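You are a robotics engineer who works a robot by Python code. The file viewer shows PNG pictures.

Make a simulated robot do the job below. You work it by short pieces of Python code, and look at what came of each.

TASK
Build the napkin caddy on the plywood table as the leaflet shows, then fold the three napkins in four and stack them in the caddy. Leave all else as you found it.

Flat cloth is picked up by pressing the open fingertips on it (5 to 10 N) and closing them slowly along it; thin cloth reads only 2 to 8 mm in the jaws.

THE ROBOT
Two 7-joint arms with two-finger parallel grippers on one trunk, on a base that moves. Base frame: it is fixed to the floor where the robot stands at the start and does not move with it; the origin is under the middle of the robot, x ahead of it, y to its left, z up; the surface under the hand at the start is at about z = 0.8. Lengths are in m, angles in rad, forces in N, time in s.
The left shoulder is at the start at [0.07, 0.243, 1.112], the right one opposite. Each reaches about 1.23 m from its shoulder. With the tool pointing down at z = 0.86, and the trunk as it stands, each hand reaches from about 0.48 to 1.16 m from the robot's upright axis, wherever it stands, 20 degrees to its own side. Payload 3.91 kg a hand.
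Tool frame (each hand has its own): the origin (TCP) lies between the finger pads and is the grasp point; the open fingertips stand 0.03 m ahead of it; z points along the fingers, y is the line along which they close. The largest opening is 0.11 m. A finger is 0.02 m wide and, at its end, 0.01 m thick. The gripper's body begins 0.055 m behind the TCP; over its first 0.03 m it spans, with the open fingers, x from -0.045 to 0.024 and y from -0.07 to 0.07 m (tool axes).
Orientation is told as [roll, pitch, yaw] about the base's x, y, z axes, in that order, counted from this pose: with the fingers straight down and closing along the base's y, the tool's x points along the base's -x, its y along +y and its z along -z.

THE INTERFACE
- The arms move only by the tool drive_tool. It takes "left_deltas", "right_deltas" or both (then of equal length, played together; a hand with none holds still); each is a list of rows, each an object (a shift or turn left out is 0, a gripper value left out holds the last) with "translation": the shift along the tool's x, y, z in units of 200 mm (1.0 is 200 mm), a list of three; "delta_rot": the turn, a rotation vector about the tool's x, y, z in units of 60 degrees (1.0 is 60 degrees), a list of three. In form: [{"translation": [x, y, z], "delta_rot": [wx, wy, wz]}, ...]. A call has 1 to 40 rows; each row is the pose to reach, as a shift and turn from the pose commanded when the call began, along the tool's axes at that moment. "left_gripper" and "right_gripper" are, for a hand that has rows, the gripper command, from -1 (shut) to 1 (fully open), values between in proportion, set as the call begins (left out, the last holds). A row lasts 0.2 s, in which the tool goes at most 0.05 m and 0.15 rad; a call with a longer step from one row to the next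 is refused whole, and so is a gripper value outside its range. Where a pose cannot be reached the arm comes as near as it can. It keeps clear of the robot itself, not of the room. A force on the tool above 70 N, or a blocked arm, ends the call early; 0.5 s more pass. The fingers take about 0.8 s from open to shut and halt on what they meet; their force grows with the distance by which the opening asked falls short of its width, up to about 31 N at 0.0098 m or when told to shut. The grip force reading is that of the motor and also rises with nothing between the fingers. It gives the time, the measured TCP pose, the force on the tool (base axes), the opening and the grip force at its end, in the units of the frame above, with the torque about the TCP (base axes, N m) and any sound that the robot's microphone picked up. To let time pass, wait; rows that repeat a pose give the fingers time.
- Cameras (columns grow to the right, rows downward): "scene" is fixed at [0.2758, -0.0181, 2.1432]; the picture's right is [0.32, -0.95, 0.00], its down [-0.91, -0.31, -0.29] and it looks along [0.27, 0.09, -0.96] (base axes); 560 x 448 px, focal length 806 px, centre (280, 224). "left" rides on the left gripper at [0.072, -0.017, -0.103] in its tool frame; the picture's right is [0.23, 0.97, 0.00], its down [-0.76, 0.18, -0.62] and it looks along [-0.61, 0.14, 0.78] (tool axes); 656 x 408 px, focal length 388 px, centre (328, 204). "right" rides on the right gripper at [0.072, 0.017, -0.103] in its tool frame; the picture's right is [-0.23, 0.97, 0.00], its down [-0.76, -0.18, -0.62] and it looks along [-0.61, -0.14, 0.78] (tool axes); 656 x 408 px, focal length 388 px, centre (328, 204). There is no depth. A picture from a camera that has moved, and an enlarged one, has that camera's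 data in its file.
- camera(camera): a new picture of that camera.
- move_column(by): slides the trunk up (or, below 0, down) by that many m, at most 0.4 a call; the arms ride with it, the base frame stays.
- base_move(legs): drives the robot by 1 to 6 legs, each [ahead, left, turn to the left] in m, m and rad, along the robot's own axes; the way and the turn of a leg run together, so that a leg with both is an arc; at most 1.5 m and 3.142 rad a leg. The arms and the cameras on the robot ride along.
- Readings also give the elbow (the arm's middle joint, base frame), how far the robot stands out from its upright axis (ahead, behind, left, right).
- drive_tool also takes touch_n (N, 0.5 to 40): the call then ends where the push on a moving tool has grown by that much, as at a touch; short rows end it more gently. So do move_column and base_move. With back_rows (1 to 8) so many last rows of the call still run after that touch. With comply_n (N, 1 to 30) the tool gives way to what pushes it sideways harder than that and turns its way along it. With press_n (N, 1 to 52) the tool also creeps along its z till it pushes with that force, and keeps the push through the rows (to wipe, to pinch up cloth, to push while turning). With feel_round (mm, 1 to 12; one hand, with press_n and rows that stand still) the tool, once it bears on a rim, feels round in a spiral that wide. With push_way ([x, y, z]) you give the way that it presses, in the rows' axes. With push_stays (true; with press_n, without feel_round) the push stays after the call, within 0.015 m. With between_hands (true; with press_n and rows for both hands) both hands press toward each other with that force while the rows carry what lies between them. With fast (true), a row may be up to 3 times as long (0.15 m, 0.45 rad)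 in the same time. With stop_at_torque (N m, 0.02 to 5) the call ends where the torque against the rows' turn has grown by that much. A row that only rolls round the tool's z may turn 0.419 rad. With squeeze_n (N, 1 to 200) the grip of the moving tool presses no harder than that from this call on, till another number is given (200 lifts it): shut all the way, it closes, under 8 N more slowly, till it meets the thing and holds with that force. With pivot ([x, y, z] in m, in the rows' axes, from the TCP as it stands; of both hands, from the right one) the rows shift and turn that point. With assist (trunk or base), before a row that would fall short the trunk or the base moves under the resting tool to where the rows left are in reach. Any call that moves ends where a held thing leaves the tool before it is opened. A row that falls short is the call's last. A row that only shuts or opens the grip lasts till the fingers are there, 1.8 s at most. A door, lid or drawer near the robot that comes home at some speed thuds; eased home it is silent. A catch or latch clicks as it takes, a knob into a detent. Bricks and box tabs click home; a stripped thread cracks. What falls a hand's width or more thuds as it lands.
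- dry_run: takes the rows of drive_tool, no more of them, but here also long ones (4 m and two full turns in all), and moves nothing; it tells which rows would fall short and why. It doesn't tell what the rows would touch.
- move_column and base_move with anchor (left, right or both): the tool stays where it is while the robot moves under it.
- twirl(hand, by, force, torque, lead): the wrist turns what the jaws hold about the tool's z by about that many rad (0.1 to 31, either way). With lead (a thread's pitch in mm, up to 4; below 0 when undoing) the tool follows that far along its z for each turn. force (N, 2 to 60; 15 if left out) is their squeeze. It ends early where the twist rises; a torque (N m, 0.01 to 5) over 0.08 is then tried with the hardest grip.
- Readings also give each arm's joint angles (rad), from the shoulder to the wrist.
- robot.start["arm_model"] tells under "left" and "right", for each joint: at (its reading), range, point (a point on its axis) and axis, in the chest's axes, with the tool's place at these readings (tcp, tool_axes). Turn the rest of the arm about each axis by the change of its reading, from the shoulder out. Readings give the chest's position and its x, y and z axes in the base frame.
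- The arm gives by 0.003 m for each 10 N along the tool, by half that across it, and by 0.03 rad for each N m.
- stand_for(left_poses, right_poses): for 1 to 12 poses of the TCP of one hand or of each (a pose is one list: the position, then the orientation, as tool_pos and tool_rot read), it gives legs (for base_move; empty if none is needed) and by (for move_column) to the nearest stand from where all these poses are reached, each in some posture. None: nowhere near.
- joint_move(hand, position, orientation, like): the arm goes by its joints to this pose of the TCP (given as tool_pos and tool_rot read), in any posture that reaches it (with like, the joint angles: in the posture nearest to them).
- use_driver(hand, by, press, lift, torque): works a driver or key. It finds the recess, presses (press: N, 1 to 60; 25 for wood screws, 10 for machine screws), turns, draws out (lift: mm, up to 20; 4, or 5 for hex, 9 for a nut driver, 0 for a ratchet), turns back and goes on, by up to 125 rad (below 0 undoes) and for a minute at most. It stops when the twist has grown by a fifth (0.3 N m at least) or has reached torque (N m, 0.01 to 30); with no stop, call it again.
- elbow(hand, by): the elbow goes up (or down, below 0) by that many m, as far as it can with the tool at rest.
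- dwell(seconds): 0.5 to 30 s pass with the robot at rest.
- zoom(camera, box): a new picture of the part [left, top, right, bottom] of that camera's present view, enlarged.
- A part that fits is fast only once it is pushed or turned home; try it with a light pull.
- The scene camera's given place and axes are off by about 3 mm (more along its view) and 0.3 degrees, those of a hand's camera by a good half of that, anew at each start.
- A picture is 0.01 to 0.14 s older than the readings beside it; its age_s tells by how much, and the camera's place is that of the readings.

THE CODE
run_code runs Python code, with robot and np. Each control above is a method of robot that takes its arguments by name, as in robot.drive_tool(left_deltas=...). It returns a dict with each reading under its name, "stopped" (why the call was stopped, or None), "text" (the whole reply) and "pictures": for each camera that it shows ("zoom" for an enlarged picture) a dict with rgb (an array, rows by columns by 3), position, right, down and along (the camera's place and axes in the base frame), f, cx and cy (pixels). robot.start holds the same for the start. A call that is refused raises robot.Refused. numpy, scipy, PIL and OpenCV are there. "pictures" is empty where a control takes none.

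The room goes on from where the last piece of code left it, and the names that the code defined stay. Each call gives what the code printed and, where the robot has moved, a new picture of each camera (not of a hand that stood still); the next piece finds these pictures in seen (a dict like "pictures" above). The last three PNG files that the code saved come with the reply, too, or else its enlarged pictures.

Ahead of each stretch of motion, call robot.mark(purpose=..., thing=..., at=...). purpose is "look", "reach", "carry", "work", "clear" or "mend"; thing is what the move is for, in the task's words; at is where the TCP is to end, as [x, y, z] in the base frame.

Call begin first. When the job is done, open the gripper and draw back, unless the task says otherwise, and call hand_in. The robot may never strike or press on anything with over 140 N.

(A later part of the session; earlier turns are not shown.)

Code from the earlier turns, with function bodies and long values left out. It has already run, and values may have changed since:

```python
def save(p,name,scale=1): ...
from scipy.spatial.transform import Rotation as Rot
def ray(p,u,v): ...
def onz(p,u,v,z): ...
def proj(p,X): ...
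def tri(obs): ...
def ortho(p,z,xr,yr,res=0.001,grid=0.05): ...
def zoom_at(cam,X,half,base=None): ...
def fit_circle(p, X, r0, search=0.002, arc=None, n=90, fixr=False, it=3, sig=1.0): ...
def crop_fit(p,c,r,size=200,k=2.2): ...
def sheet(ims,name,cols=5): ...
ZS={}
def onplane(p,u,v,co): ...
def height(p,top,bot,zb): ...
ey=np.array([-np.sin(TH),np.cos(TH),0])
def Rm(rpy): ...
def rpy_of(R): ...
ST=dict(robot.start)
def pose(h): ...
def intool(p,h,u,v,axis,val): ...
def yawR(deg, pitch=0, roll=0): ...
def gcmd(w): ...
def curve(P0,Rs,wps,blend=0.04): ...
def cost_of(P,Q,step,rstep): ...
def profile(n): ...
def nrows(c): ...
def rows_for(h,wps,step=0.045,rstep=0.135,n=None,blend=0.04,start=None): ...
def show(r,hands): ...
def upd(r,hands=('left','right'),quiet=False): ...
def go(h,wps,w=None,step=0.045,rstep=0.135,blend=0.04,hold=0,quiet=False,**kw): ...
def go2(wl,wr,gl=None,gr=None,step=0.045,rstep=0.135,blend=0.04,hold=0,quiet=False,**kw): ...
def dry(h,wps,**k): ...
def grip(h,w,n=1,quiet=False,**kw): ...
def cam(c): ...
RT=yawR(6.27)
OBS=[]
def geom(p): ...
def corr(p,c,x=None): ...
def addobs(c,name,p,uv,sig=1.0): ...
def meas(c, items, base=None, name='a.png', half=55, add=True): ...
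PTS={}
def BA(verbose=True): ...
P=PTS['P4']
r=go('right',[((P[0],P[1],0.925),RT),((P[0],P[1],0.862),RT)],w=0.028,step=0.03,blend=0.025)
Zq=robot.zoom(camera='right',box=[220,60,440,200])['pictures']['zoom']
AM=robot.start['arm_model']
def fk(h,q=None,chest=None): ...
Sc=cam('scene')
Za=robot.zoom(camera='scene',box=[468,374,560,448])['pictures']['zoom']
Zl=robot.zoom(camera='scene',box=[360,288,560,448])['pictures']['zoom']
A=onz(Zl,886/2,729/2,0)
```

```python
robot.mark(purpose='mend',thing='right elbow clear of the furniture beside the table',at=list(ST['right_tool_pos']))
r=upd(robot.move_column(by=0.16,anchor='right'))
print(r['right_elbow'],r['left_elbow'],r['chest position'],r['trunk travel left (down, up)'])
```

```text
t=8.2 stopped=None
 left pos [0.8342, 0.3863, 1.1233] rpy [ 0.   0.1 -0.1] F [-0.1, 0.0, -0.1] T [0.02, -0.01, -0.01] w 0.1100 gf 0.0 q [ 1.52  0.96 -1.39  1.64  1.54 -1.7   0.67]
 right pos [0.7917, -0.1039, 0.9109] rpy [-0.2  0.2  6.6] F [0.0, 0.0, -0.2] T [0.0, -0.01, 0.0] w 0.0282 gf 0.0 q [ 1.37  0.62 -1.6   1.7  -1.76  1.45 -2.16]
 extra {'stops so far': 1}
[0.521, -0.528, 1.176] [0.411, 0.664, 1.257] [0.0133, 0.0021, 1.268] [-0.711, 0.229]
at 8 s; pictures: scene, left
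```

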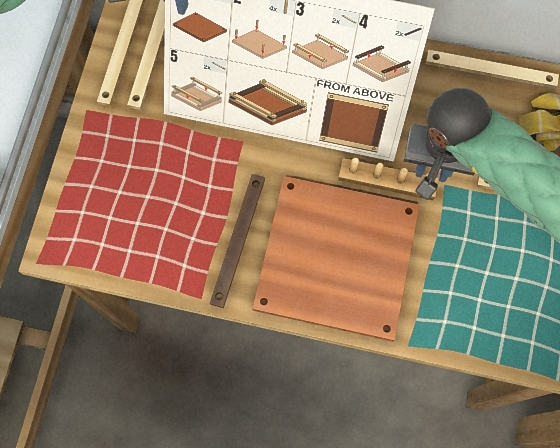

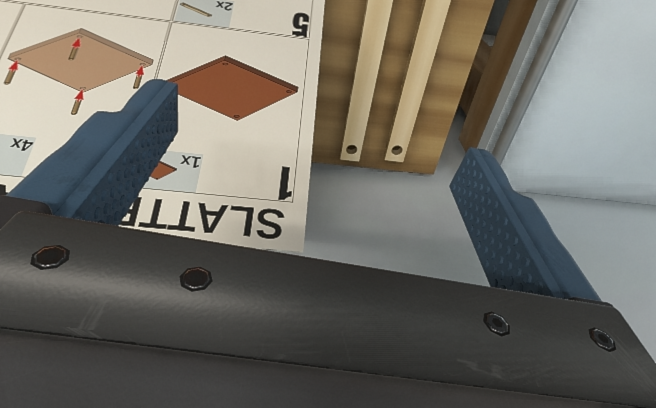

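```python
V=cam('right')
o=meas('right',[('P4',PTS['P4'],0.0045,dict(search=0.0007)),('P3',PTS['P3'],0.0045,dict(search=0.0007)),('P2',PTS['P2'],0.0045,dict(search=0.0007)),('r1L',PTS['r1L'],0.0068),('d2R',PTS['d2R'],0.0068)],V,'a.png')
VL=cam('left')
o=meas('left',[('l1F',PTS['l1F'],0.0068),('l2F',PTS['l2F'],0.0068)],VL,'b.png')
x=BA()
save(robot.zoom(camera='left',box=[0,0,340,260])['pictures']['zoom'],'c.png',1.5)
```

```text
P4 [ 0.7939 -0.1033  0.8659] d 8.96 e 0.015
P3 [ 0.7889 -0.0612  0.8659] d 9.87 e 0.067
P2 [ 0.7844 -0.0199  0.866 ] d 9.20 e 0.036
r1L [ 0.842  -0.2063  0.811 ] d 13.65 e 0.032
d2R [ 0.9175 -0.3448  0.811 ] d 13.26 e 0.085
l1F [0.9823 0.5078 0.811 ] d 13.60 e 0.050
l2F [0.9939 0.4532 0.811 ] d 13.62 e 0.051
cost 5.172584880727532 table z 0.8014426000129475 spacing 0.2079997236205557
scene [-2.2679  1.1508  2.5765 -3.1198  0.0203 -1.7935]
left [-0.0533  0.3932  0.2429 -0.8491 -0.7906 -0.5583]
right [-0.3894  0.1524 -0.0589  1.1253 -0.5402 -0.394 ]
worst [('scene', 'P3', array([-1.6,  0.6])), ('right', 'P2', array([-1.1,  0.8])), ('right', 'P3', array([-0.6,  0.6])), ('right', 'bFR', array([ 0.3, -0.5]))]
{'P1': [0.7796, 0.022, 0.866], 'P2': [0.7842, -0.0197, 0.8659], 'P3': [0.7888, -0.0613, 0.866], 'P4': [0.7936, -0.1033, 0.8659], 'bFL': [0.717, 0.1155, 0.8168], 'bFR': [0.7401, -0.0913, 0.8168], 'bNL': [0.5103, 0.0924, 0.8168], 'bNR': [0.5334, -0.1143, 0.8168], 'd1F': [0.7032, 0.1752, 0.8112], 'd1N': [0.4954, 0.1666, 0.8112], 'd2L': [0.8908, -0.1386, 0.8113], 'd2R': [0.9172, -0.3449, 0.8112], 'kFR': [0.8143, -0.1229, 0.8189], 'kNL': [0.7598, 0.0418, 0.8189], 'kNR': [0.7788, -0.1271, 0.8189], 'l1F': [0.9827, 0.5073, 0.8113], 'l1N': [0.7756, 0.4879, 0.8112], 'l2F': [0.9943, 0.4526, 0.8112], 'l2N': [0.7872, 0.4334, 0.8113], 'r1L': [0.8418, -0.2063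, 0.8113], 'r1R': [0.8671, -0.4128, 0.8112], 'r2L': [1.0427, -0.0553, 0.8112], 'r2R': [1.0676, -0.2618, 0.8112]}
at 8 s; pictures: a.png, b.png, c.png
```

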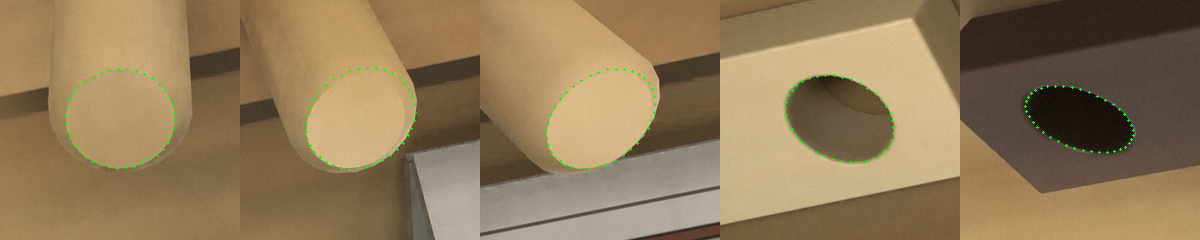

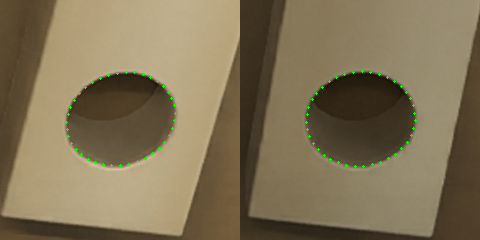

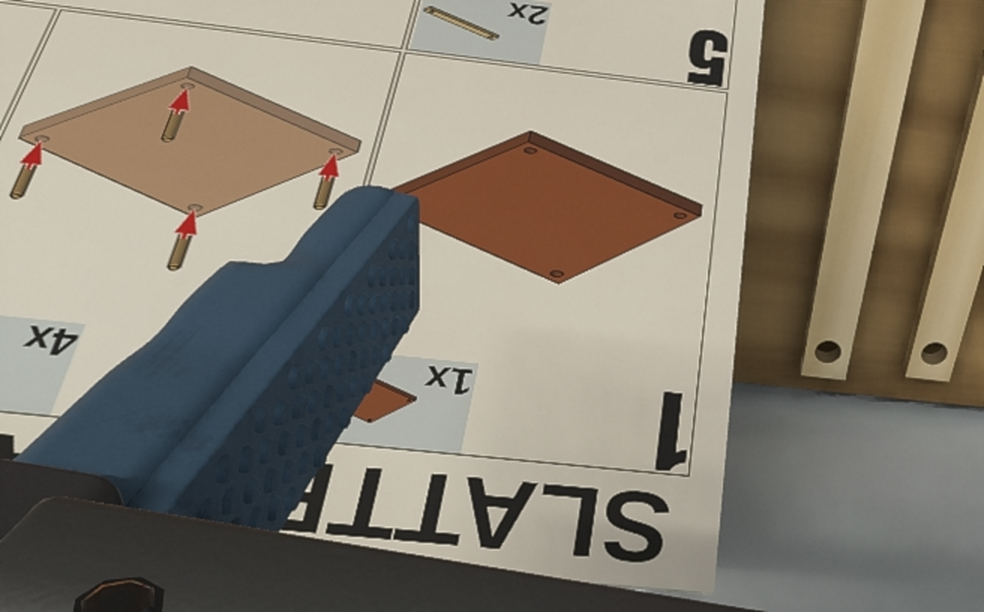

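```python
pid=[o[2] for o in OBS if o[0]=='right'][-1]
OBS[:]=[o for o in OBS if not(o[2]==pid and o[1] in('P2','P3'))]
x=BA(False)
_show=show
def show(r,hands):
    r2={k:v for k,v in r.items() if 'joints allow' not in k and k!='stops so far'}
    r2['text']='\n'.join(l for l in r['text'].split('\n') if 'joints allow' not in l and 'stops so far' not in l)
    _show(r2,hands);print(' elbows',[r[h+'_elbow'] for h in hands],'chest z',r['chest position'][2])
P=PTS['P4']
robot.mark(purpose='reach',thing='peg',at=[P[0],P[1],0.863])
r=go('right',[((P[0],P[1],0.863),RT)],step=0.02)
V=cam('right');Zq0=robot.zoom(camera='right',box=[240,90,420,230])['pictures']['zoom'];save(Zq0,'a.png',1.5)
r=grip('right',0)
Zq1=robot.zoom(camera='right',box=[240,90,420,230])['pictures']['zoom'];save(Zq1,'b.png',1.5)
```

```text
t=9.2 stopped=None
 right pos [0.7931, -0.1033, 0.8636] rpy [-0.1 -0.1  6.2] F [0.0, 0.0, -0.2] T [0.01, 0.02, 0.0] w 0.0282 gf 0.1 q [ 1.32  0.61 -1.62  1.67 -1.8   1.4  -2.16]
 elbows [[0.52, -0.522, 1.153]] chest z 1.2681
t=10.5 stopped=None
 right pos [0.794, -0.1038, 0.8646] rpy [-0.1  0.   6.2] F [0.2, 0.1, -0.2] T [0.06, 0.03, 0.0] w 0.0108 gf 30.8 q [ 1.32  0.61 -1.62  1.67 -1.8   1.4  -2.17]
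 extra {'left_mean force': [-0.26, -0.07, -0.37], 'right_mean force': [0.07, 0.07, -0.14]}
 elbows [[0.52, -0.522, 1.154]] chest z 1.268
at 11 s; pictures: scene, right, a.png, b.png
```

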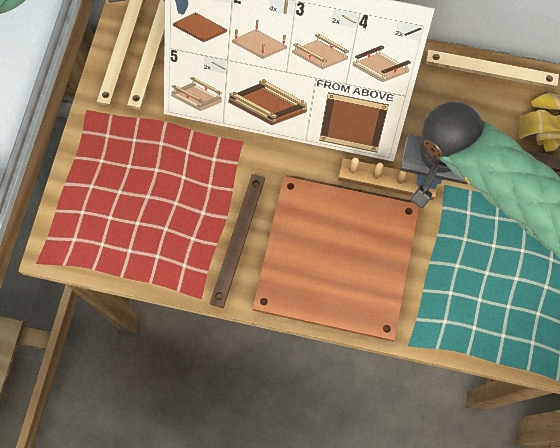

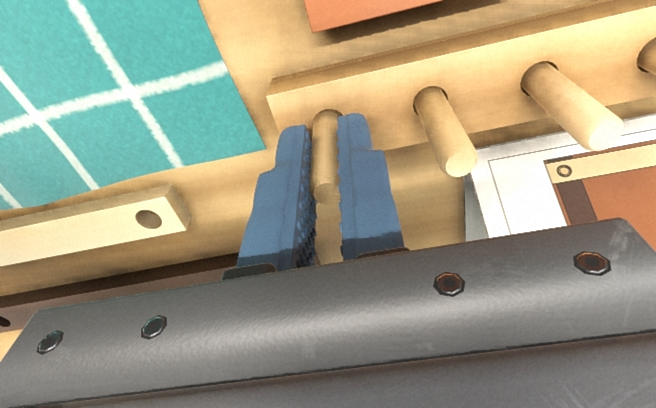

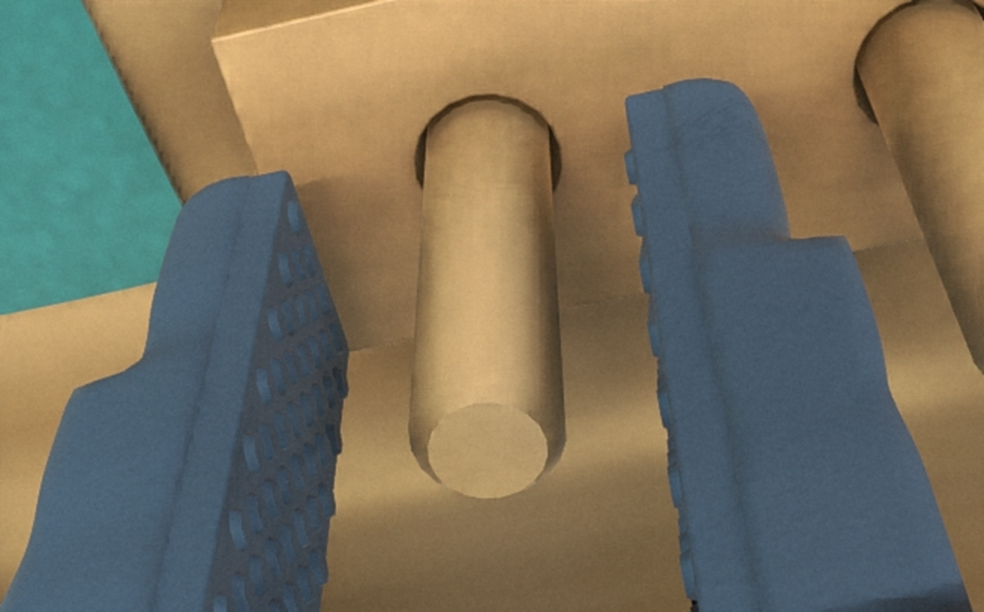

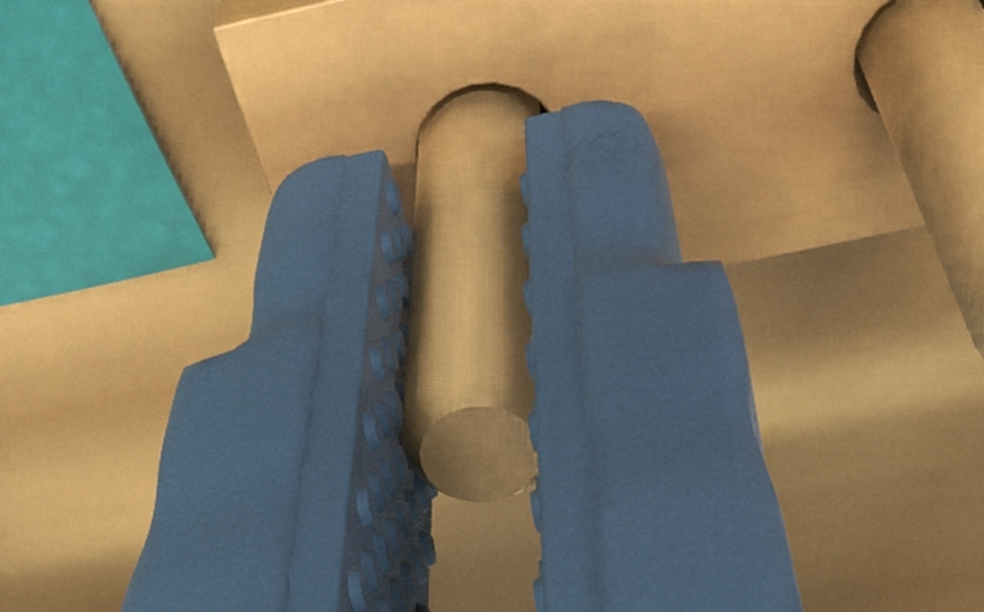

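```python
P0,_=pose('right');H=PTS['bFR']
robot.mark(purpose='carry',thing='peg to the base',at=[H[0],H[1],0.867])
r=go('right',[(P0+[0,0,0.036],RT),((H[0],H[1]+0.0007,0.90),RT),((H[0],H[1]+0.0007,0.884),RT)],step=0.02,blend=0.012,hold=1)
Zq2=robot.zoom(camera='right',box=[245,60,405,220])['pictures']['zoom'];save(Zq2,'a.png',2)
```

```text
t=12.5 stopped=None
 right pos [0.7395, -0.091, 0.8834] rpy [0.2 0.  6.2] F [0.1, -0.1, -0.1] T [0.01, 0.02, 0.0] w 0.0108 gf 31.3 q [ 1.33  0.64 -1.61  1.81 -1.82  1.43 -2.06]
 elbows [[0.511, -0.538, 1.158]] chest z 1.268
at 13 s; pictures: scene, right, a.png
```

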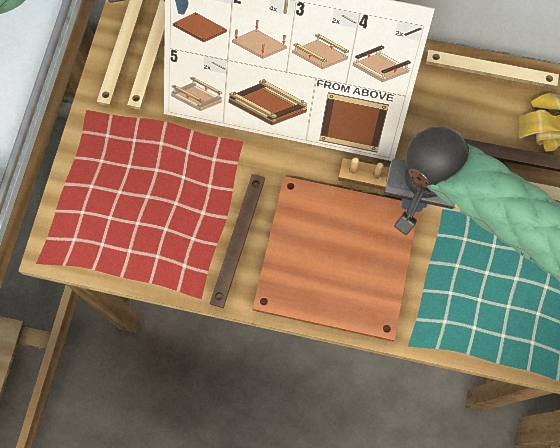

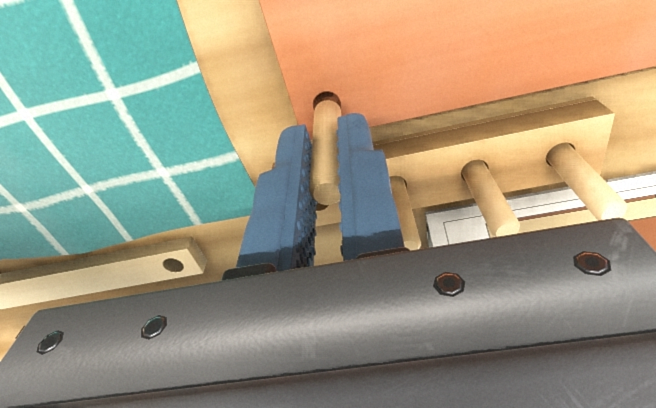

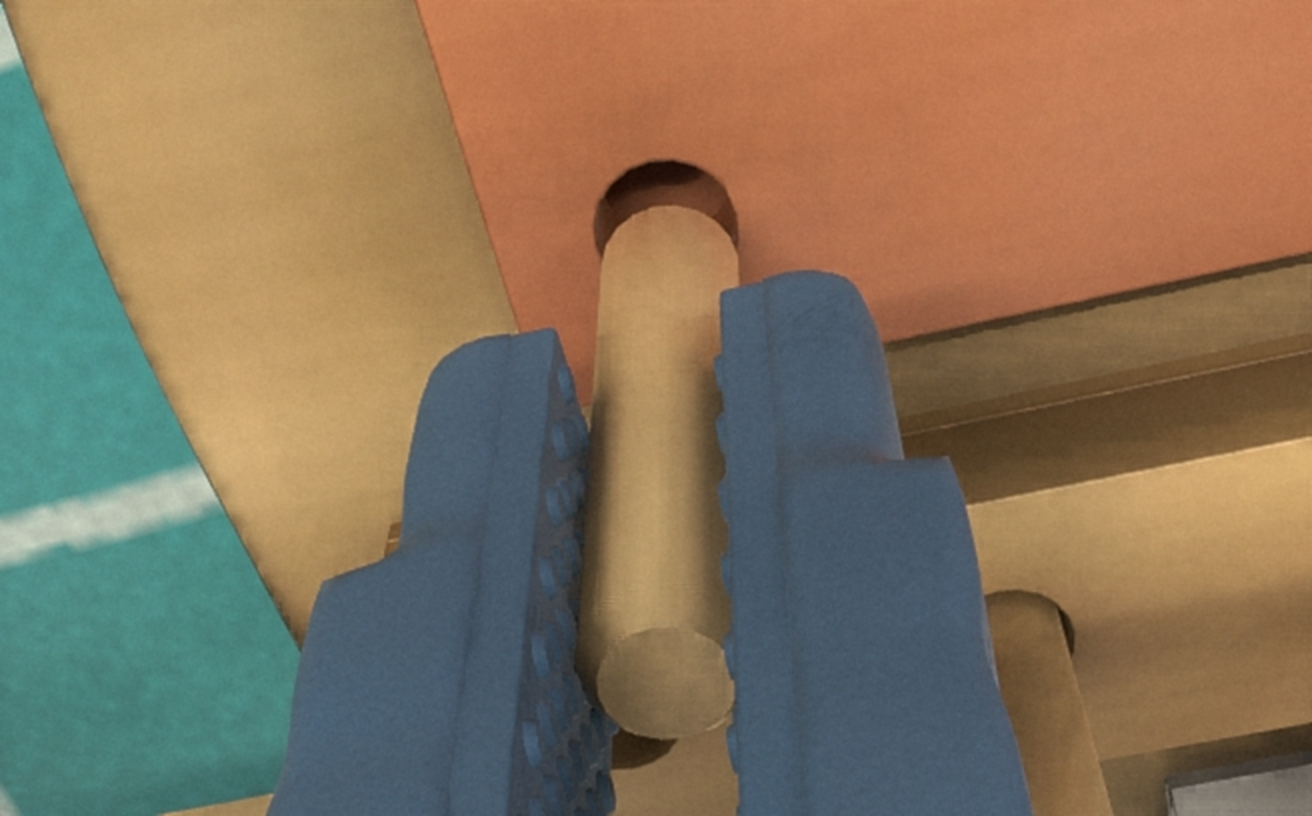

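```python
Z=corr(Zq2,'right');Pn,Rn=pose('right')
a0=np.radians(6.27+180-13)
c,rr,e,_=fit_circle(Z,PTS['bFR'],0.0066,0.0012,arc=(a0-1.6,a0+1.6),sig=1.5);print('hole',c,rr*2,e);ims=[crop_fit(Z,c,rr,300)]
ztop=0.8659+(Pn[2]-0.8641)
ct,rt,e,_=fit_circle(Z,onz(Z,667/2,683/2,ztop),0.0045,0.0005,sig=1.5);print('top',ct,rt*2,e,'tool',Rn.T@(ct-Pn));ims.append(crop_fit(Z,ct,rt,300))
for L in (0.052,0.055,0.058):
    zz=ztop-L;X=onz(Z,670/2,268/2,zz)
    cb,rb,e,_=fit_circle(Z,X,0.006,0.0008,arc=(a0-1.4,a0+1.4),sig=1.5);print(L,'shoulder',cb,rb*2,e,'tool',Rn.T@(cb-Pn))
ims.append(crop_fit(Z,cb,rb,300));sheet(ims,'a.png',3)
```

```text
hole [ 0.7402 -0.0913  0.817 ] 0.01308735162477509 0.03456956654223457
top [ 0.7407 -0.0915  0.8852] 0.009025267291641903 0.04974097399696679 tool [-0.0012 -0.0006 -0.0018]
0.052 shoulder [ 0.7366 -0.0906  0.8332] 0.011464241411323189 0.032556769080197084 tool [0.0028 0.0005 0.0502]
0.055 shoulder [ 0.738  -0.0907  0.8302] 0.011685613303277725 0.033225383944816916 tool [0.0014 0.0002 0.0532]
0.058 shoulder [ 0.7394 -0.0909  0.8272] 0.011920980216943605 0.03478453576326181 tool [ 0.     -0.0001  0.0562]
at 13 s; pictures: a.png
```

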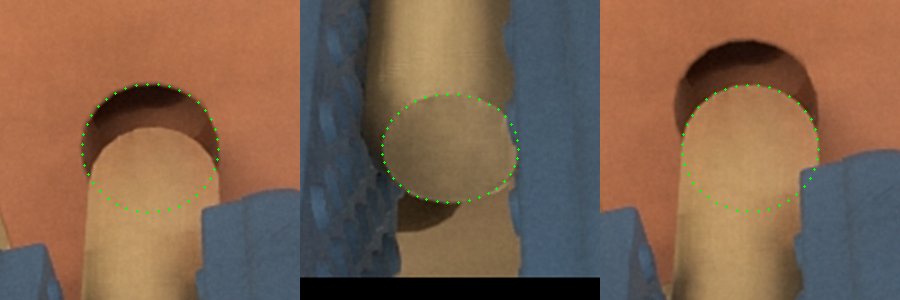

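```python
Pn,_=pose('right')
robot.mark(purpose='work',thing='peg into the base',at=[0.740,-0.0912,0.865])
r=go('right',[((Pn[0]+0.0002,Pn[1]-0.0003,0.860),RT)],step=0.003,touch_n=6)
save(robot.zoom(camera='right',box=[245,60,405,220])['pictures']['zoom'],'a.png',1.5)
```

```text
t=14.4 stopped=stopped in row 7 (right hand): the force on the tool changed by as much as was asked; the commanded pose now lies on the row's line, as far along as the tool got
 right pos [0.7403, -0.0915, 0.8728] rpy [0.3 0.1 6.2] F [-0.7, 1.2, -2.2] T [0.03, 0.05, -0.01] w 0.0108 gf 30.7 q [ 1.32  0.64 -1.62  1.8  -1.82  1.42 -2.07]
 extra {'stopped in row 7 (right hand)': "the force on the tool changed by as much as was asked; the commanded pose now lies on the row's line, as far along as the tool got"}
 elbows [[0.51, -0.537, 1.1519]] chest z 1.2679
at 14 s; pictures: scene, right, a.png
```

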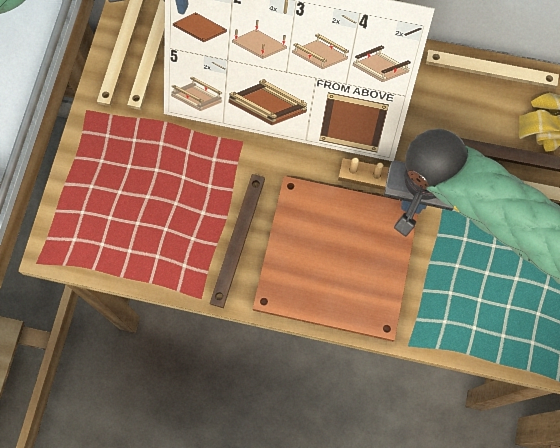

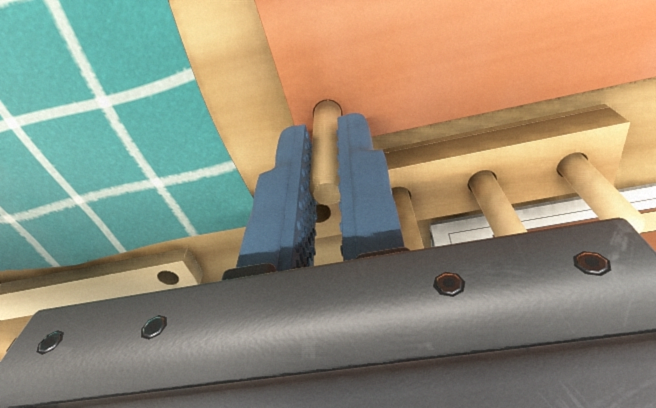

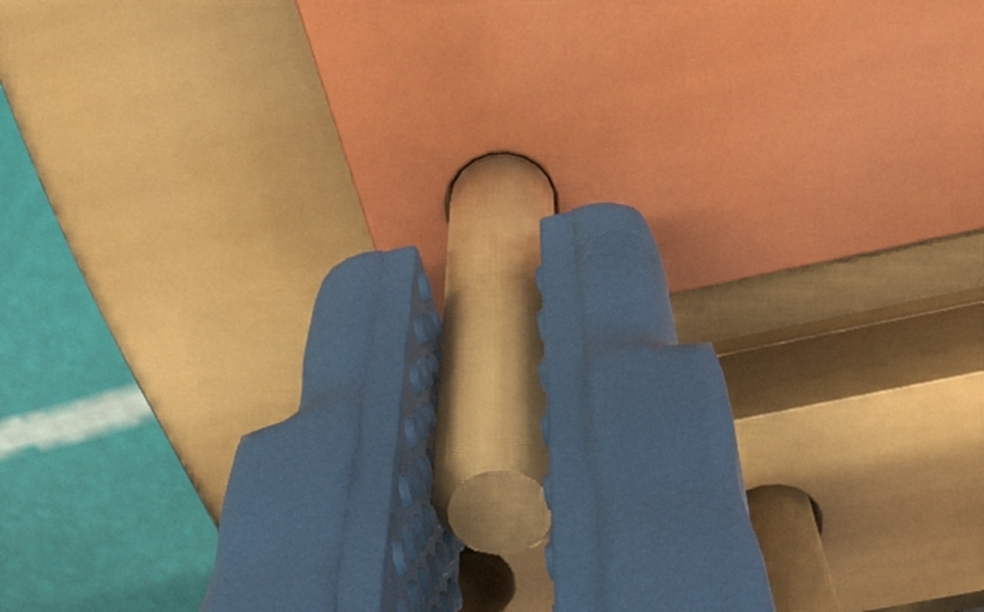

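```python
r=upd(robot.drive_tool(right_deltas=[{}]*6,press_n=32),['right'])
Zq3=robot.zoom(camera='right',box=[245,60,405,220])['pictures']['zoom'];save(Zq3,'a.png',1.5)
def pegtop_held(h,Zraw,guess_tool):
    Z=corr(Zraw,h);Pn,Rn=pose(h)
    # the held peg's top slides along the tool's z only: find the height at which it lies on its known axis
    best=[]
    for dz in np.arange(-0.008,0.0021,0.001):
        X=Pn+Rn@(np.array(guess_tool)+[0,0,dz]);c,rr,e,_=fit_circle(Z,X,0.0045,0.0005,sig=1.5,it=2);best.append((e+abs(rr-0.0045)*500+np.linalg.norm(c-X)*100,dz,c,rr))
    b=min(best,key=lambda t:t[0]);return b
print(pegtop_held('right',Zq3,[-0.0012,-0.0006,-0.0018]))
```

```text
t=15.8 stopped=None
 right pos [0.7401, -0.0914, 0.8626] rpy [ 0.3 -0.1  6.2] F [-2.1, -0.5, 24.8] T [-0.03, 0.05, -0.01] w 0.0108 gf 31.0 q [ 1.3   0.64 -1.62  1.79 -1.84  1.4  -2.07]
 extra {'left_mean force': [-0.11, 0.07, -0.3], 'right_mean force': [-1.86, -0.49, 16.03]}
 elbows [[0.51, -0.535, 1.146]] chest z 1.2683
(np.float64(0.06388188396564942), np.float64(0.0), array([ 0.7415, -0.0918,  0.8644]), np.float64(0.004502971333638756))
at 16 s; pictures: scene, right, a.png
```

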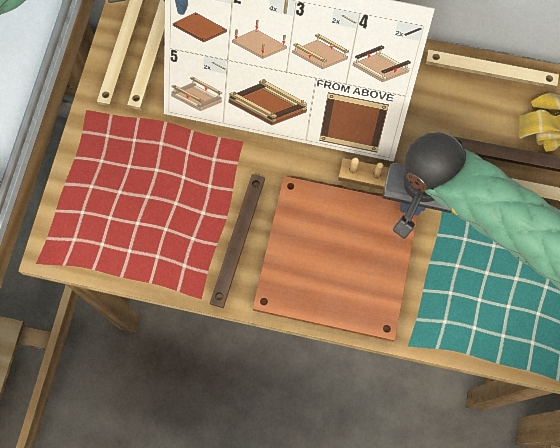

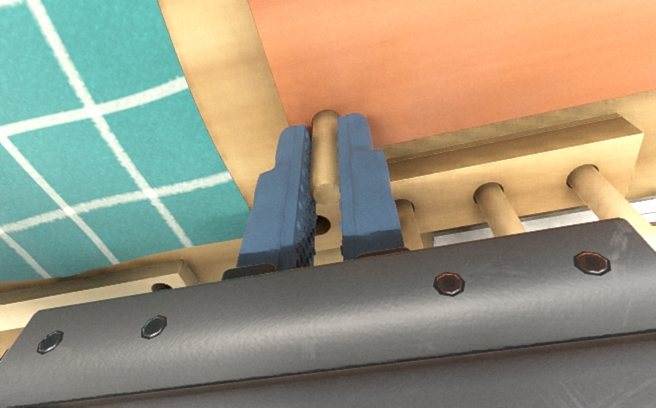

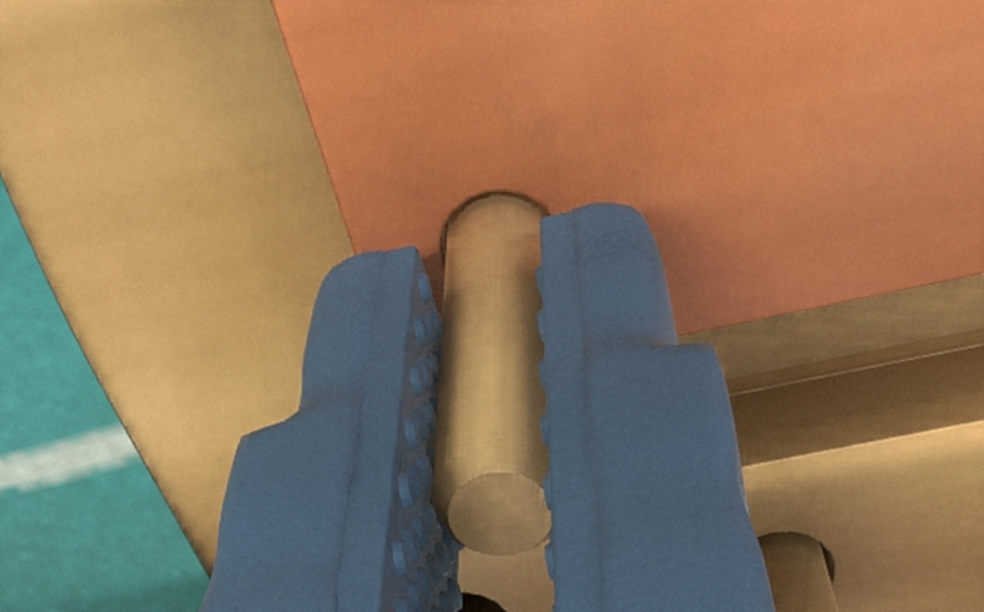

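```python
Z=corr(Zq3,'right')
for zz in (0.817,0.815,0.813):
    c,rr,e,_=fit_circle(Z,onz(Z,498/1.5,243/1.5,zz),0.0066,0.0004,arc=(a0-1.7,a0+0.9),sig=1.0);print(zz,'rim',c,rr*2,e)
# hole depth from the floor circle of an empty hole
Zs=corr(ZS['bFL'],'scene');H=PTS['bFL'];ims=[]
for d in (0.010,0.012,0.014,0.0155): ims.append(crop_fit(Zs,H-[0,0,d],0.0066,300,1.8))
sheet(ims,'a.png',4)
```

```text
0.817 rim [ 0.7403 -0.0913  0.817 ] 0.013450868464455356 0.03434707630646476
0.815 rim [ 0.7413 -0.0915  0.815 ] 0.013581003971460075 0.0340849936702157
0.813 rim [ 0.7423 -0.0916  0.813 ] 0.013786465444794433 0.03205579508451039
at 16 s; pictures: a.png
```

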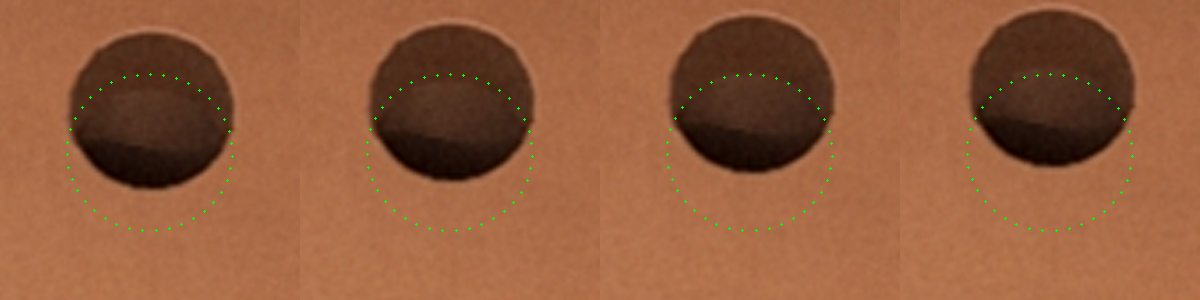

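```python
r=upd(robot.drive_tool(right_deltas=[{}]*4,press_n=40),['right'])
Zq4=robot.zoom(camera='right',box=[245,60,405,220])['pictures']['zoom']
print(pegtop_held('right',Zq4,[-0.0012,-0.0006,-0.0018]))
```

```text
t=17.0 stopped=None
 right pos [0.741, -0.0911, 0.8508] rpy [ 0.2 -0.4  6.2] F [-0.8, -1.4, 27.6] T [-0.08, 0.0, 0.0] w 0.0110 gf 30.7 q [ 1.29  0.63 -1.63  1.78 -1.85  1.39 -2.07]
 extra {'left_mean force': [0.0, 0.06, -0.28], 'right_mean force': [-1.69, -0.9, 26.27]}
 elbows [[0.51, -0.533, 1.141]] chest z 1.2682
(np.float64(0.2290343001221215), np.float64(-0.007), array([ 0.7427, -0.0919,  0.8596]), np.float64(0.0044735805436524455))
at 17 s; pictures: scene, right, 084_zoom.png
```

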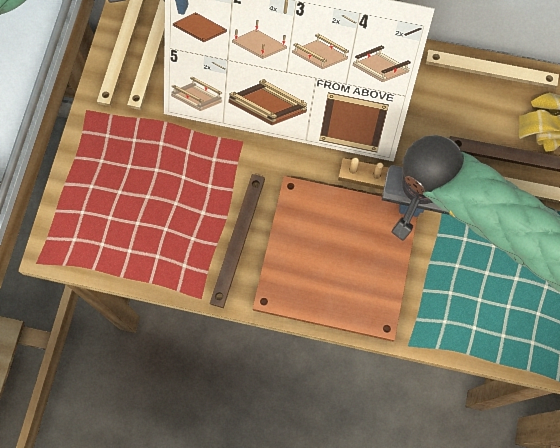

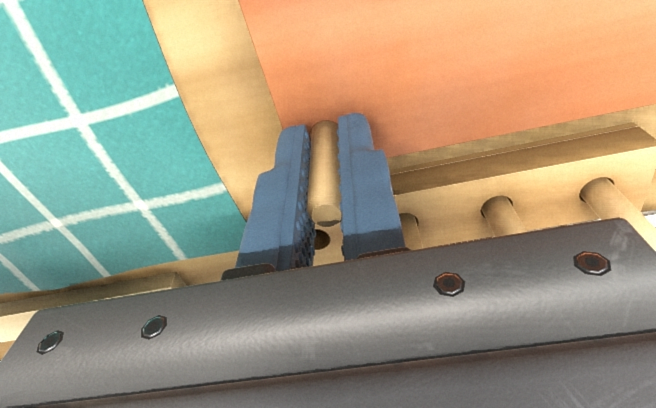

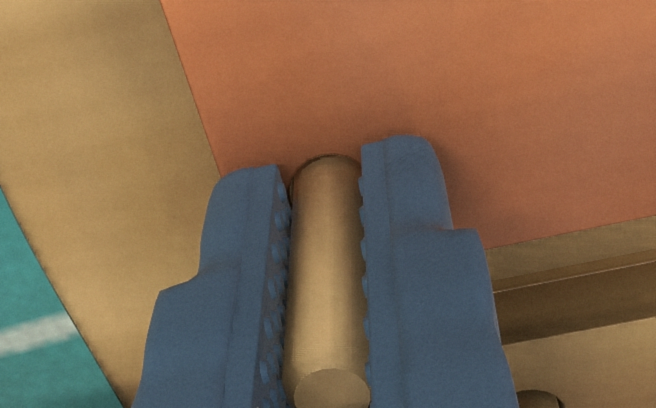

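```python
rr_=robot.camera(camera='right');print(rr_.keys());V=rr_['pictures']['right'];print(V['position'],Zq4['position'])
Zq5=robot.zoom(camera='right',box=[255,105,395,245])['pictures']['zoom'];save(Zq5,'a.png',1.5)
Z=corr(Zq5,'right');uv=proj(Z,onz(corr(V,'right'),328,216,0.864))
for zz in (0.866,0.864,0.862,0.860):
    c,rr,e,_=fit_circle(Z,onz(Z,*uv,zz),0.0045,0.0007,sig=1.5);print(zz,c,rr*2,e)
c,rr,e,_=fit_circle(Z,PTS['bFR'],0.0066,0.0012,arc=(a0-1.3,a0+0.7),sig=1.0,fixr=True);print('rim',c,e)
```

```text
dict_keys(['stopped', 'text', 'taken', 'pictures'])
[ 0.6655 -0.082   0.9539] [ 0.6655 -0.082   0.9539]
0.866 [ 0.7403 -0.0915  0.866 ] 0.008894335745779766 0.020211028825959428
0.864 [ 0.742  -0.0917  0.864 ] 0.00909809674887143 0.02510051966976113
0.862 [ 0.7437 -0.0919  0.862 ] 0.009299862513295547 0.023410055939122237
0.86 [ 0.7454 -0.0921  0.86  ] 0.009502904301563538 0.023415994351434863
rim [ 0.7406 -0.0906  0.817 ] 0.09653931355230566
at 17 s; pictures: a.png
```

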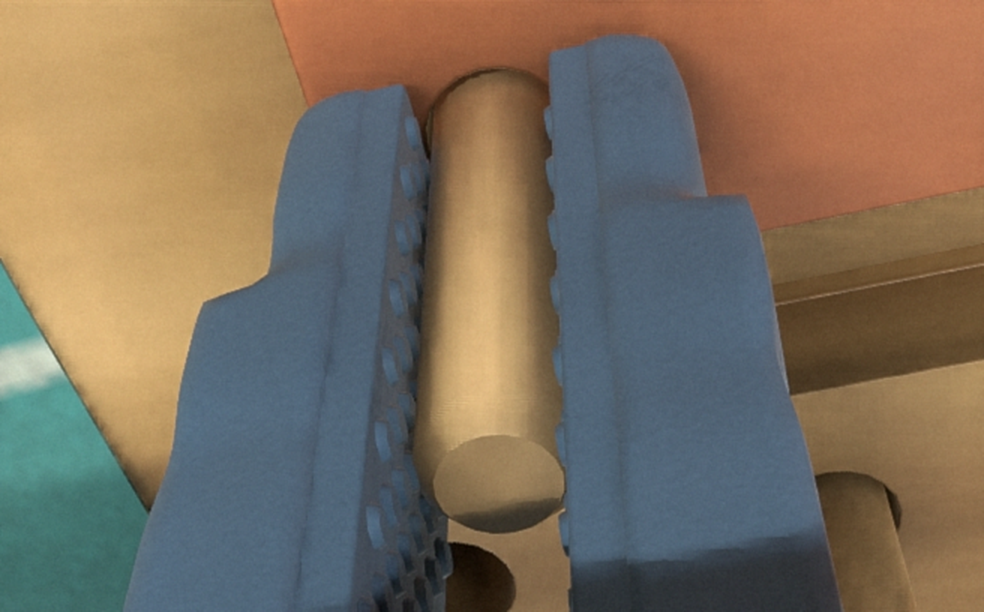

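```python
r=upd(robot.dwell(seconds=0.5),['right'])
```

```text
t=17.5 stopped=None
 right pos [0.741, -0.091, 0.8508] rpy [ 0.2 -0.4  6.2] F [0.1, -1.0, 27.0] T [-0.09, 0.01, 0.0] w 0.0108 gf 31.1 q [ 1.29  0.63 -1.63  1.78 -1.85  1.39 -2.07]
 extra {'left_mean force': [-0.02, 0.07, -0.31], 'right_mean force': [0.1, -1.14, 27.19]}
 elbows [[0.51, -0.533, 1.141]] chest z 1.2682
at 18 s; pictures: scene
```

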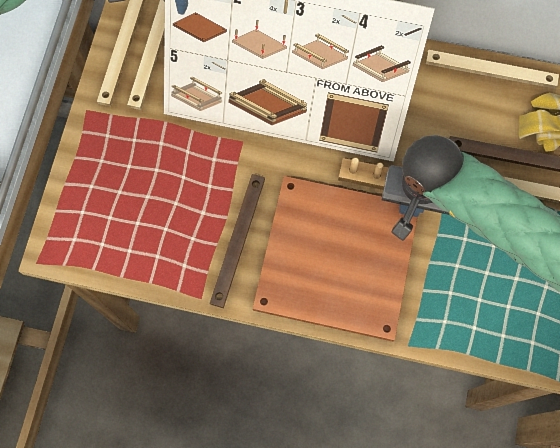

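```python
Pn,Rn=pose('right')
r=go('right',[(Pn+[0,0,0.0095],Rn)],step=0.004,hold=2)
```

```text
t=18.6 stopped=None
 right pos [0.7409, -0.0912, 0.8508] rpy [ 0.2 -0.4  6.2] F [3.0, 1.3, 3.3] T [-0.01, -0.13, 0.01] w 0.0108 gf 31.5 q [ 1.29  0.64 -1.63  1.79 -1.85  1.39 -2.07]
 extra {'left_mean force': [-0.01, -0.01, -0.37], 'right_mean force': [2.87, 1.38, 4.05]}
 elbows [[0.509, -0.534, 1.142]] chest z 1.2679
at 19 s; pictures: scene
```

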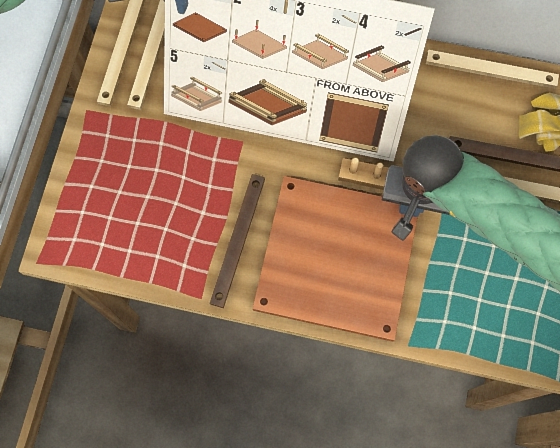

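```python
Pn,Rn=pose('right')
r=go('right',[(Pn+[-0.0003,0,0.0028],Rn)],step=0.004,hold=2)
```

```text
t=19.3 stopped=None
 right pos [0.7402, -0.0915, 0.8508] rpy [0.1 0.  6.5] F [1.5, -0.2, -2.2] T [0.04, -0.06, -0.04] w 0.0108 gf 31.1 q [ 1.3   0.64 -1.63  1.78 -1.85  1.4  -2.07]
 extra {'left_mean force': [0.01, 0.0, -0.34], 'right_mean force': [1.66, -0.06, -1.09]}
 elbows [[0.509, -0.533, 1.142]] chest z 1.2679
at 19 s; pictures: scene
```

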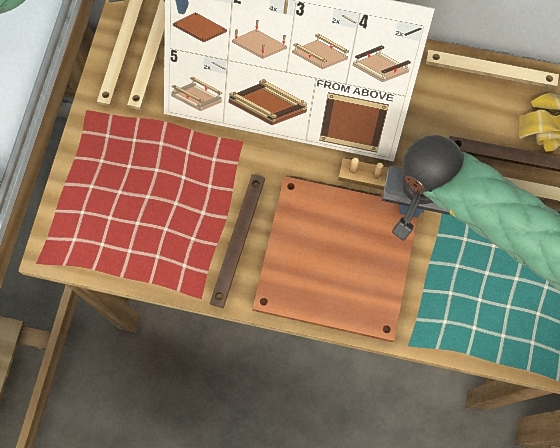

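```python
def to_peg(k):
    P=PTS[k]+0.0005*ey;Pn,_=pose('right')
    robot.mark(purpose='clear',thing='peg',at=[Pn[0],Pn[1],0.912])
    grip('right',0.028,quiet=True)
    robot.mark(purpose='reach',thing='peg',at=[P[0],P[1],0.863])
    return go('right',[((Pn[0],Pn[1],0.918),RT),((P[0],P[1],0.918),RT),((P[0],P[1],0.863),RT)],step=0.032,blend=0.015,hold=1)
r=to_peg('P3')
V=cam('right')
Zk=robot.zoom(camera='right',box=[165,75,295,160])['pictures']['zoom'];save(Zk,'a.png',1.5)
Zq0=robot.zoom(camera='right',box=[245,60,405,220])['pictures']['zoom'];save(Zq0,'b.png',1.5)
```

```text
t=21.8 stopped=None
 right pos [0.7897, -0.0607, 0.8623] rpy [0.  0.  6.1] F [0.0, -0.1, -0.2] T [0.01, -0.01, 0.0] w 0.0278 gf 0.1 q [ 1.31  0.55 -1.61  1.65 -1.82  1.41 -2.12]
 elbows [[0.535, -0.492, 1.144]] chest z 1.268
at 22 s; pictures: scene, right, a.png, b.png
```

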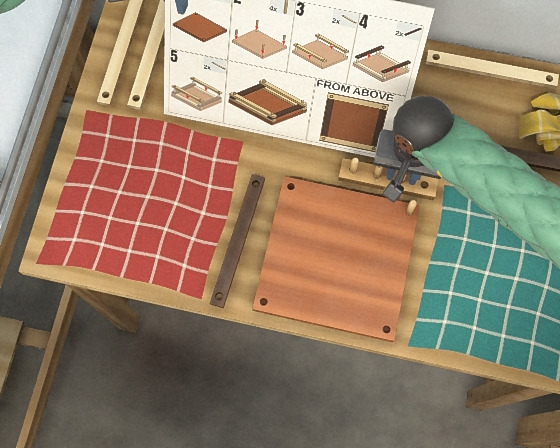

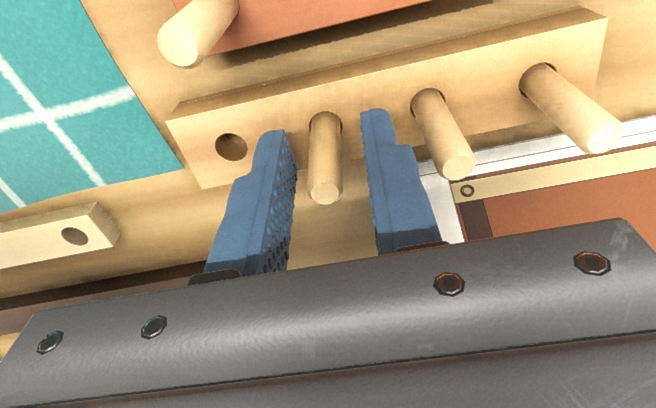

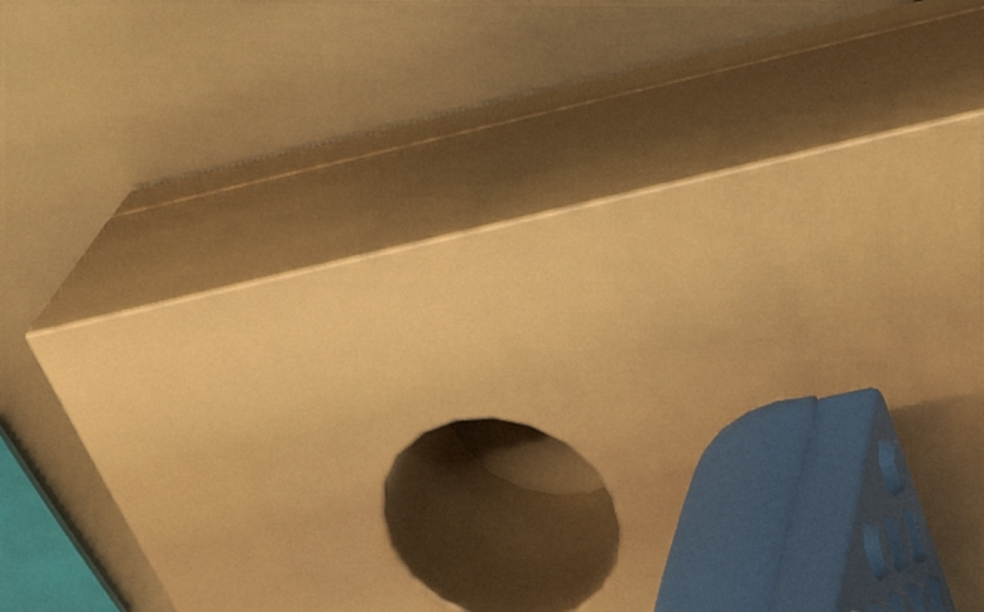

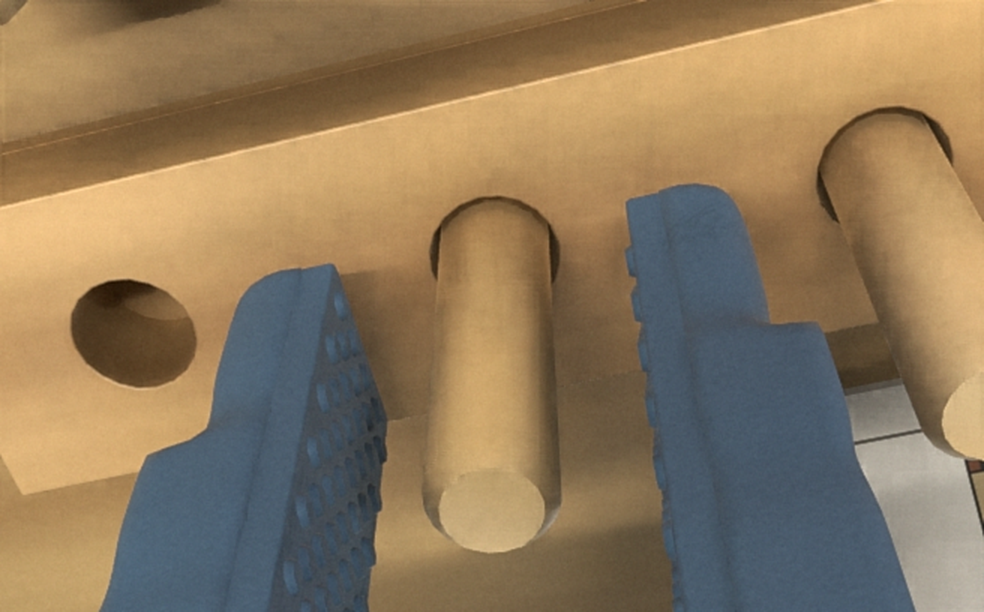

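```python
Z=corr(Zk,'right')
c,rr,e,_=fit_circle(corr(Zq0,'right'),[0.7936,-0.1033,0.8189],0.0068,0.001,sig=1.5);print('rack hole',c,rr*2)
for uv in [(486,462),(520,484),(560,493),(598,490)]:
    for zz in np.arange(0.81,0.80,-0.0001):
        if np.linalg.norm((onz(Z,uv[0]/1.5,uv[1]/1.5,zz)-c)[:2])>rr and zz<0.808: print('floor z',round(zz,4));break
T=onz(corr(V,'right'),179,47,0.864)
o=meas('right',[('TFR',T,0.0045,dict(search=0.001)),('P3',PTS['P3'],0.0045,dict(search=0.0006))],V,'a.png')
Sc=cam('scene')
o=meas('scene',[('TFR',o['TFR'],0.0045,dict(search=0.0012))],Sc,'b.png')
print(tri([(corr(o_[3],o_[0]),*o_[4]) for o_ in OBS if o_[1]=='TFR']))
o=meas('scene',[(k,PTS[k],0.0066) for k in ('bFL','bNL','bNR')],Sc,'c.png',add=False)
print([o[k]-PTS[k] for k in o])
```

```text
rack hole [ 0.7944 -0.1036  0.8189] 0.013988249084775636
floor z 0.8026
floor z 0.8029
floor z 0.803
floor z 0.8033
TFR [ 0.7403 -0.0927  0.864 ] d 9.11 e 0.013
P3 [ 0.7891 -0.0616  0.8661] d 8.91 e 0.016
TFR [ 0.74   -0.0919  0.864 ] d 9.08 e 0.050
(array([ 0.7396, -0.0919,  0.8657]), [array([ 0.4, -6.3]), array([ 0.5, -0.7])])
bFL [0.7165 0.1149 0.817 ] d 13.05 e 0.045
bNL [0.5097 0.0926 0.817 ] d 13.13 e 0.059
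bNR [ 0.532  -0.1141  0.817 ] d 13.15 e 0.047
[array([-0.0004, -0.0006,  0.    ]), array([-0.0005,  0.0002,  0.    ]), array([-0.0013,  0.0001,  0.    ])]
at 22 s; pictures: a.png, b.png, c.png
```

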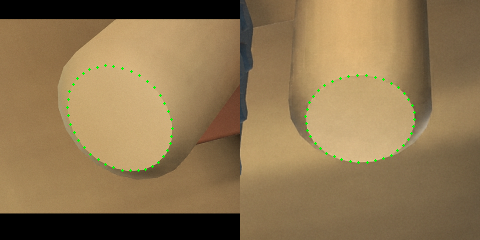

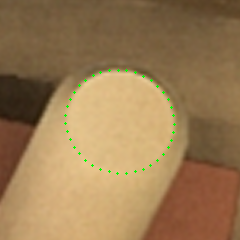

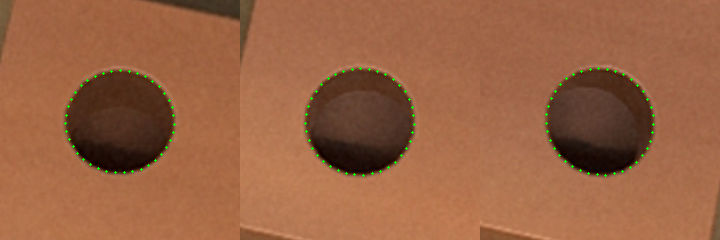

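```python
OBS[:]=[o_ for o_ in OBS if o_[1]!='TFR'][:-1]
CUR={k:v.copy() for k,v in PTS.items()};CUR.update(o)
r=grip('right',0,quiet=True);print(r['right_grip_width'])
def carry_peg(k,via=[],lift=0.045):
    P0,_=pose('right');H=CUR[k]+0.0003*ey
    robot.mark(purpose='carry',thing='peg to the base',at=[H[0],H[1],0.863])
    z=P0[2]+lift
    return go('right',[(P0+[0,0,lift],RT)]+[((v[0],v[1],z),RT) for v in via]+[((H[0],H[1],z),RT),((H[0],H[1],P0[2]+0.019),RT)],step=0.035,blend=0.02,hold=1)
def check_peg(k):
    Zr_=robot.zoom(camera='right',box=[245,60,405,220])['pictures']['zoom'];Z=corr(Zr_,'right');Pn,Rn=pose('right')
    c,rr,e,_=fit_circle(Z,CUR[k],0.0066,0.0015,arc=(a0-1.5,a0+1.5),sig=1.5);print('hole',c,rr*2,e);ims=[crop_fit(Z,c,rr,300)]
    ztop=Pn[2]+GRIPDZ
    ct,rt,e,_=fit_circle(Z,Pn+Rn@[0,-0.0005,-GRIPDZ],0.0045,0.0012,sig=1.5);print('top',ct,rt*2,e,'tool',Rn.T@(ct-Pn));ims.append(crop_fit(Z,ct,rt,300))
    cb,rb,e,_=fit_circle(Z,ct+Rn@[0,0,0.059],0.006,0.0012,arc=(a0-1.4,a0+1.4),sig=1.5);print('shoulder',cb,rb*2,e,'tool',Rn.T@(cb-Pn));ims.append(crop_fit(Z,cb,rb,300))
    sheet(ims,'a.png',3);print('offset',(c-cb)[:2]);return (c-cb)*[1,1,0]
GRIPDZ=0.866-pose('right')[0][2];print(GRIPDZ)
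r=carry_peg('bNR',via=[(0.735,-0.056)])
off=check_peg('bNR')
```

```text
0.0108
0.0042999999999999705
t=25.1 stopped=None
 right pos [0.5328, -0.1142, 0.8801] rpy [-0.1  0.   6.5] F [-0.1, -0.2, -0.5] T [0.02, -0.01, 0.0] w 0.0108 gf 30.8 q [ 1.26  0.8  -1.67  2.27 -1.96  1.47 -1.76]
 elbows [[0.451, -0.606, 1.141]] chest z 1.2677
hole [ 0.5321 -0.1144  0.817 ] 0.013240502751754866 0.03142618763754299
top [ 0.5325 -0.1146  0.8844] 0.008873198592384092 0.04695187489830174 tool [ 0.0003 -0.0004 -0.0043]
shoulder [ 0.5322 -0.1144  0.8254] 0.011929916556073917 0.030188319433275386 tool [ 0.0006 -0.      0.0547]
offset [-0.0001  0.0001]
at 25 s; pictures: scene, right, a.png
```

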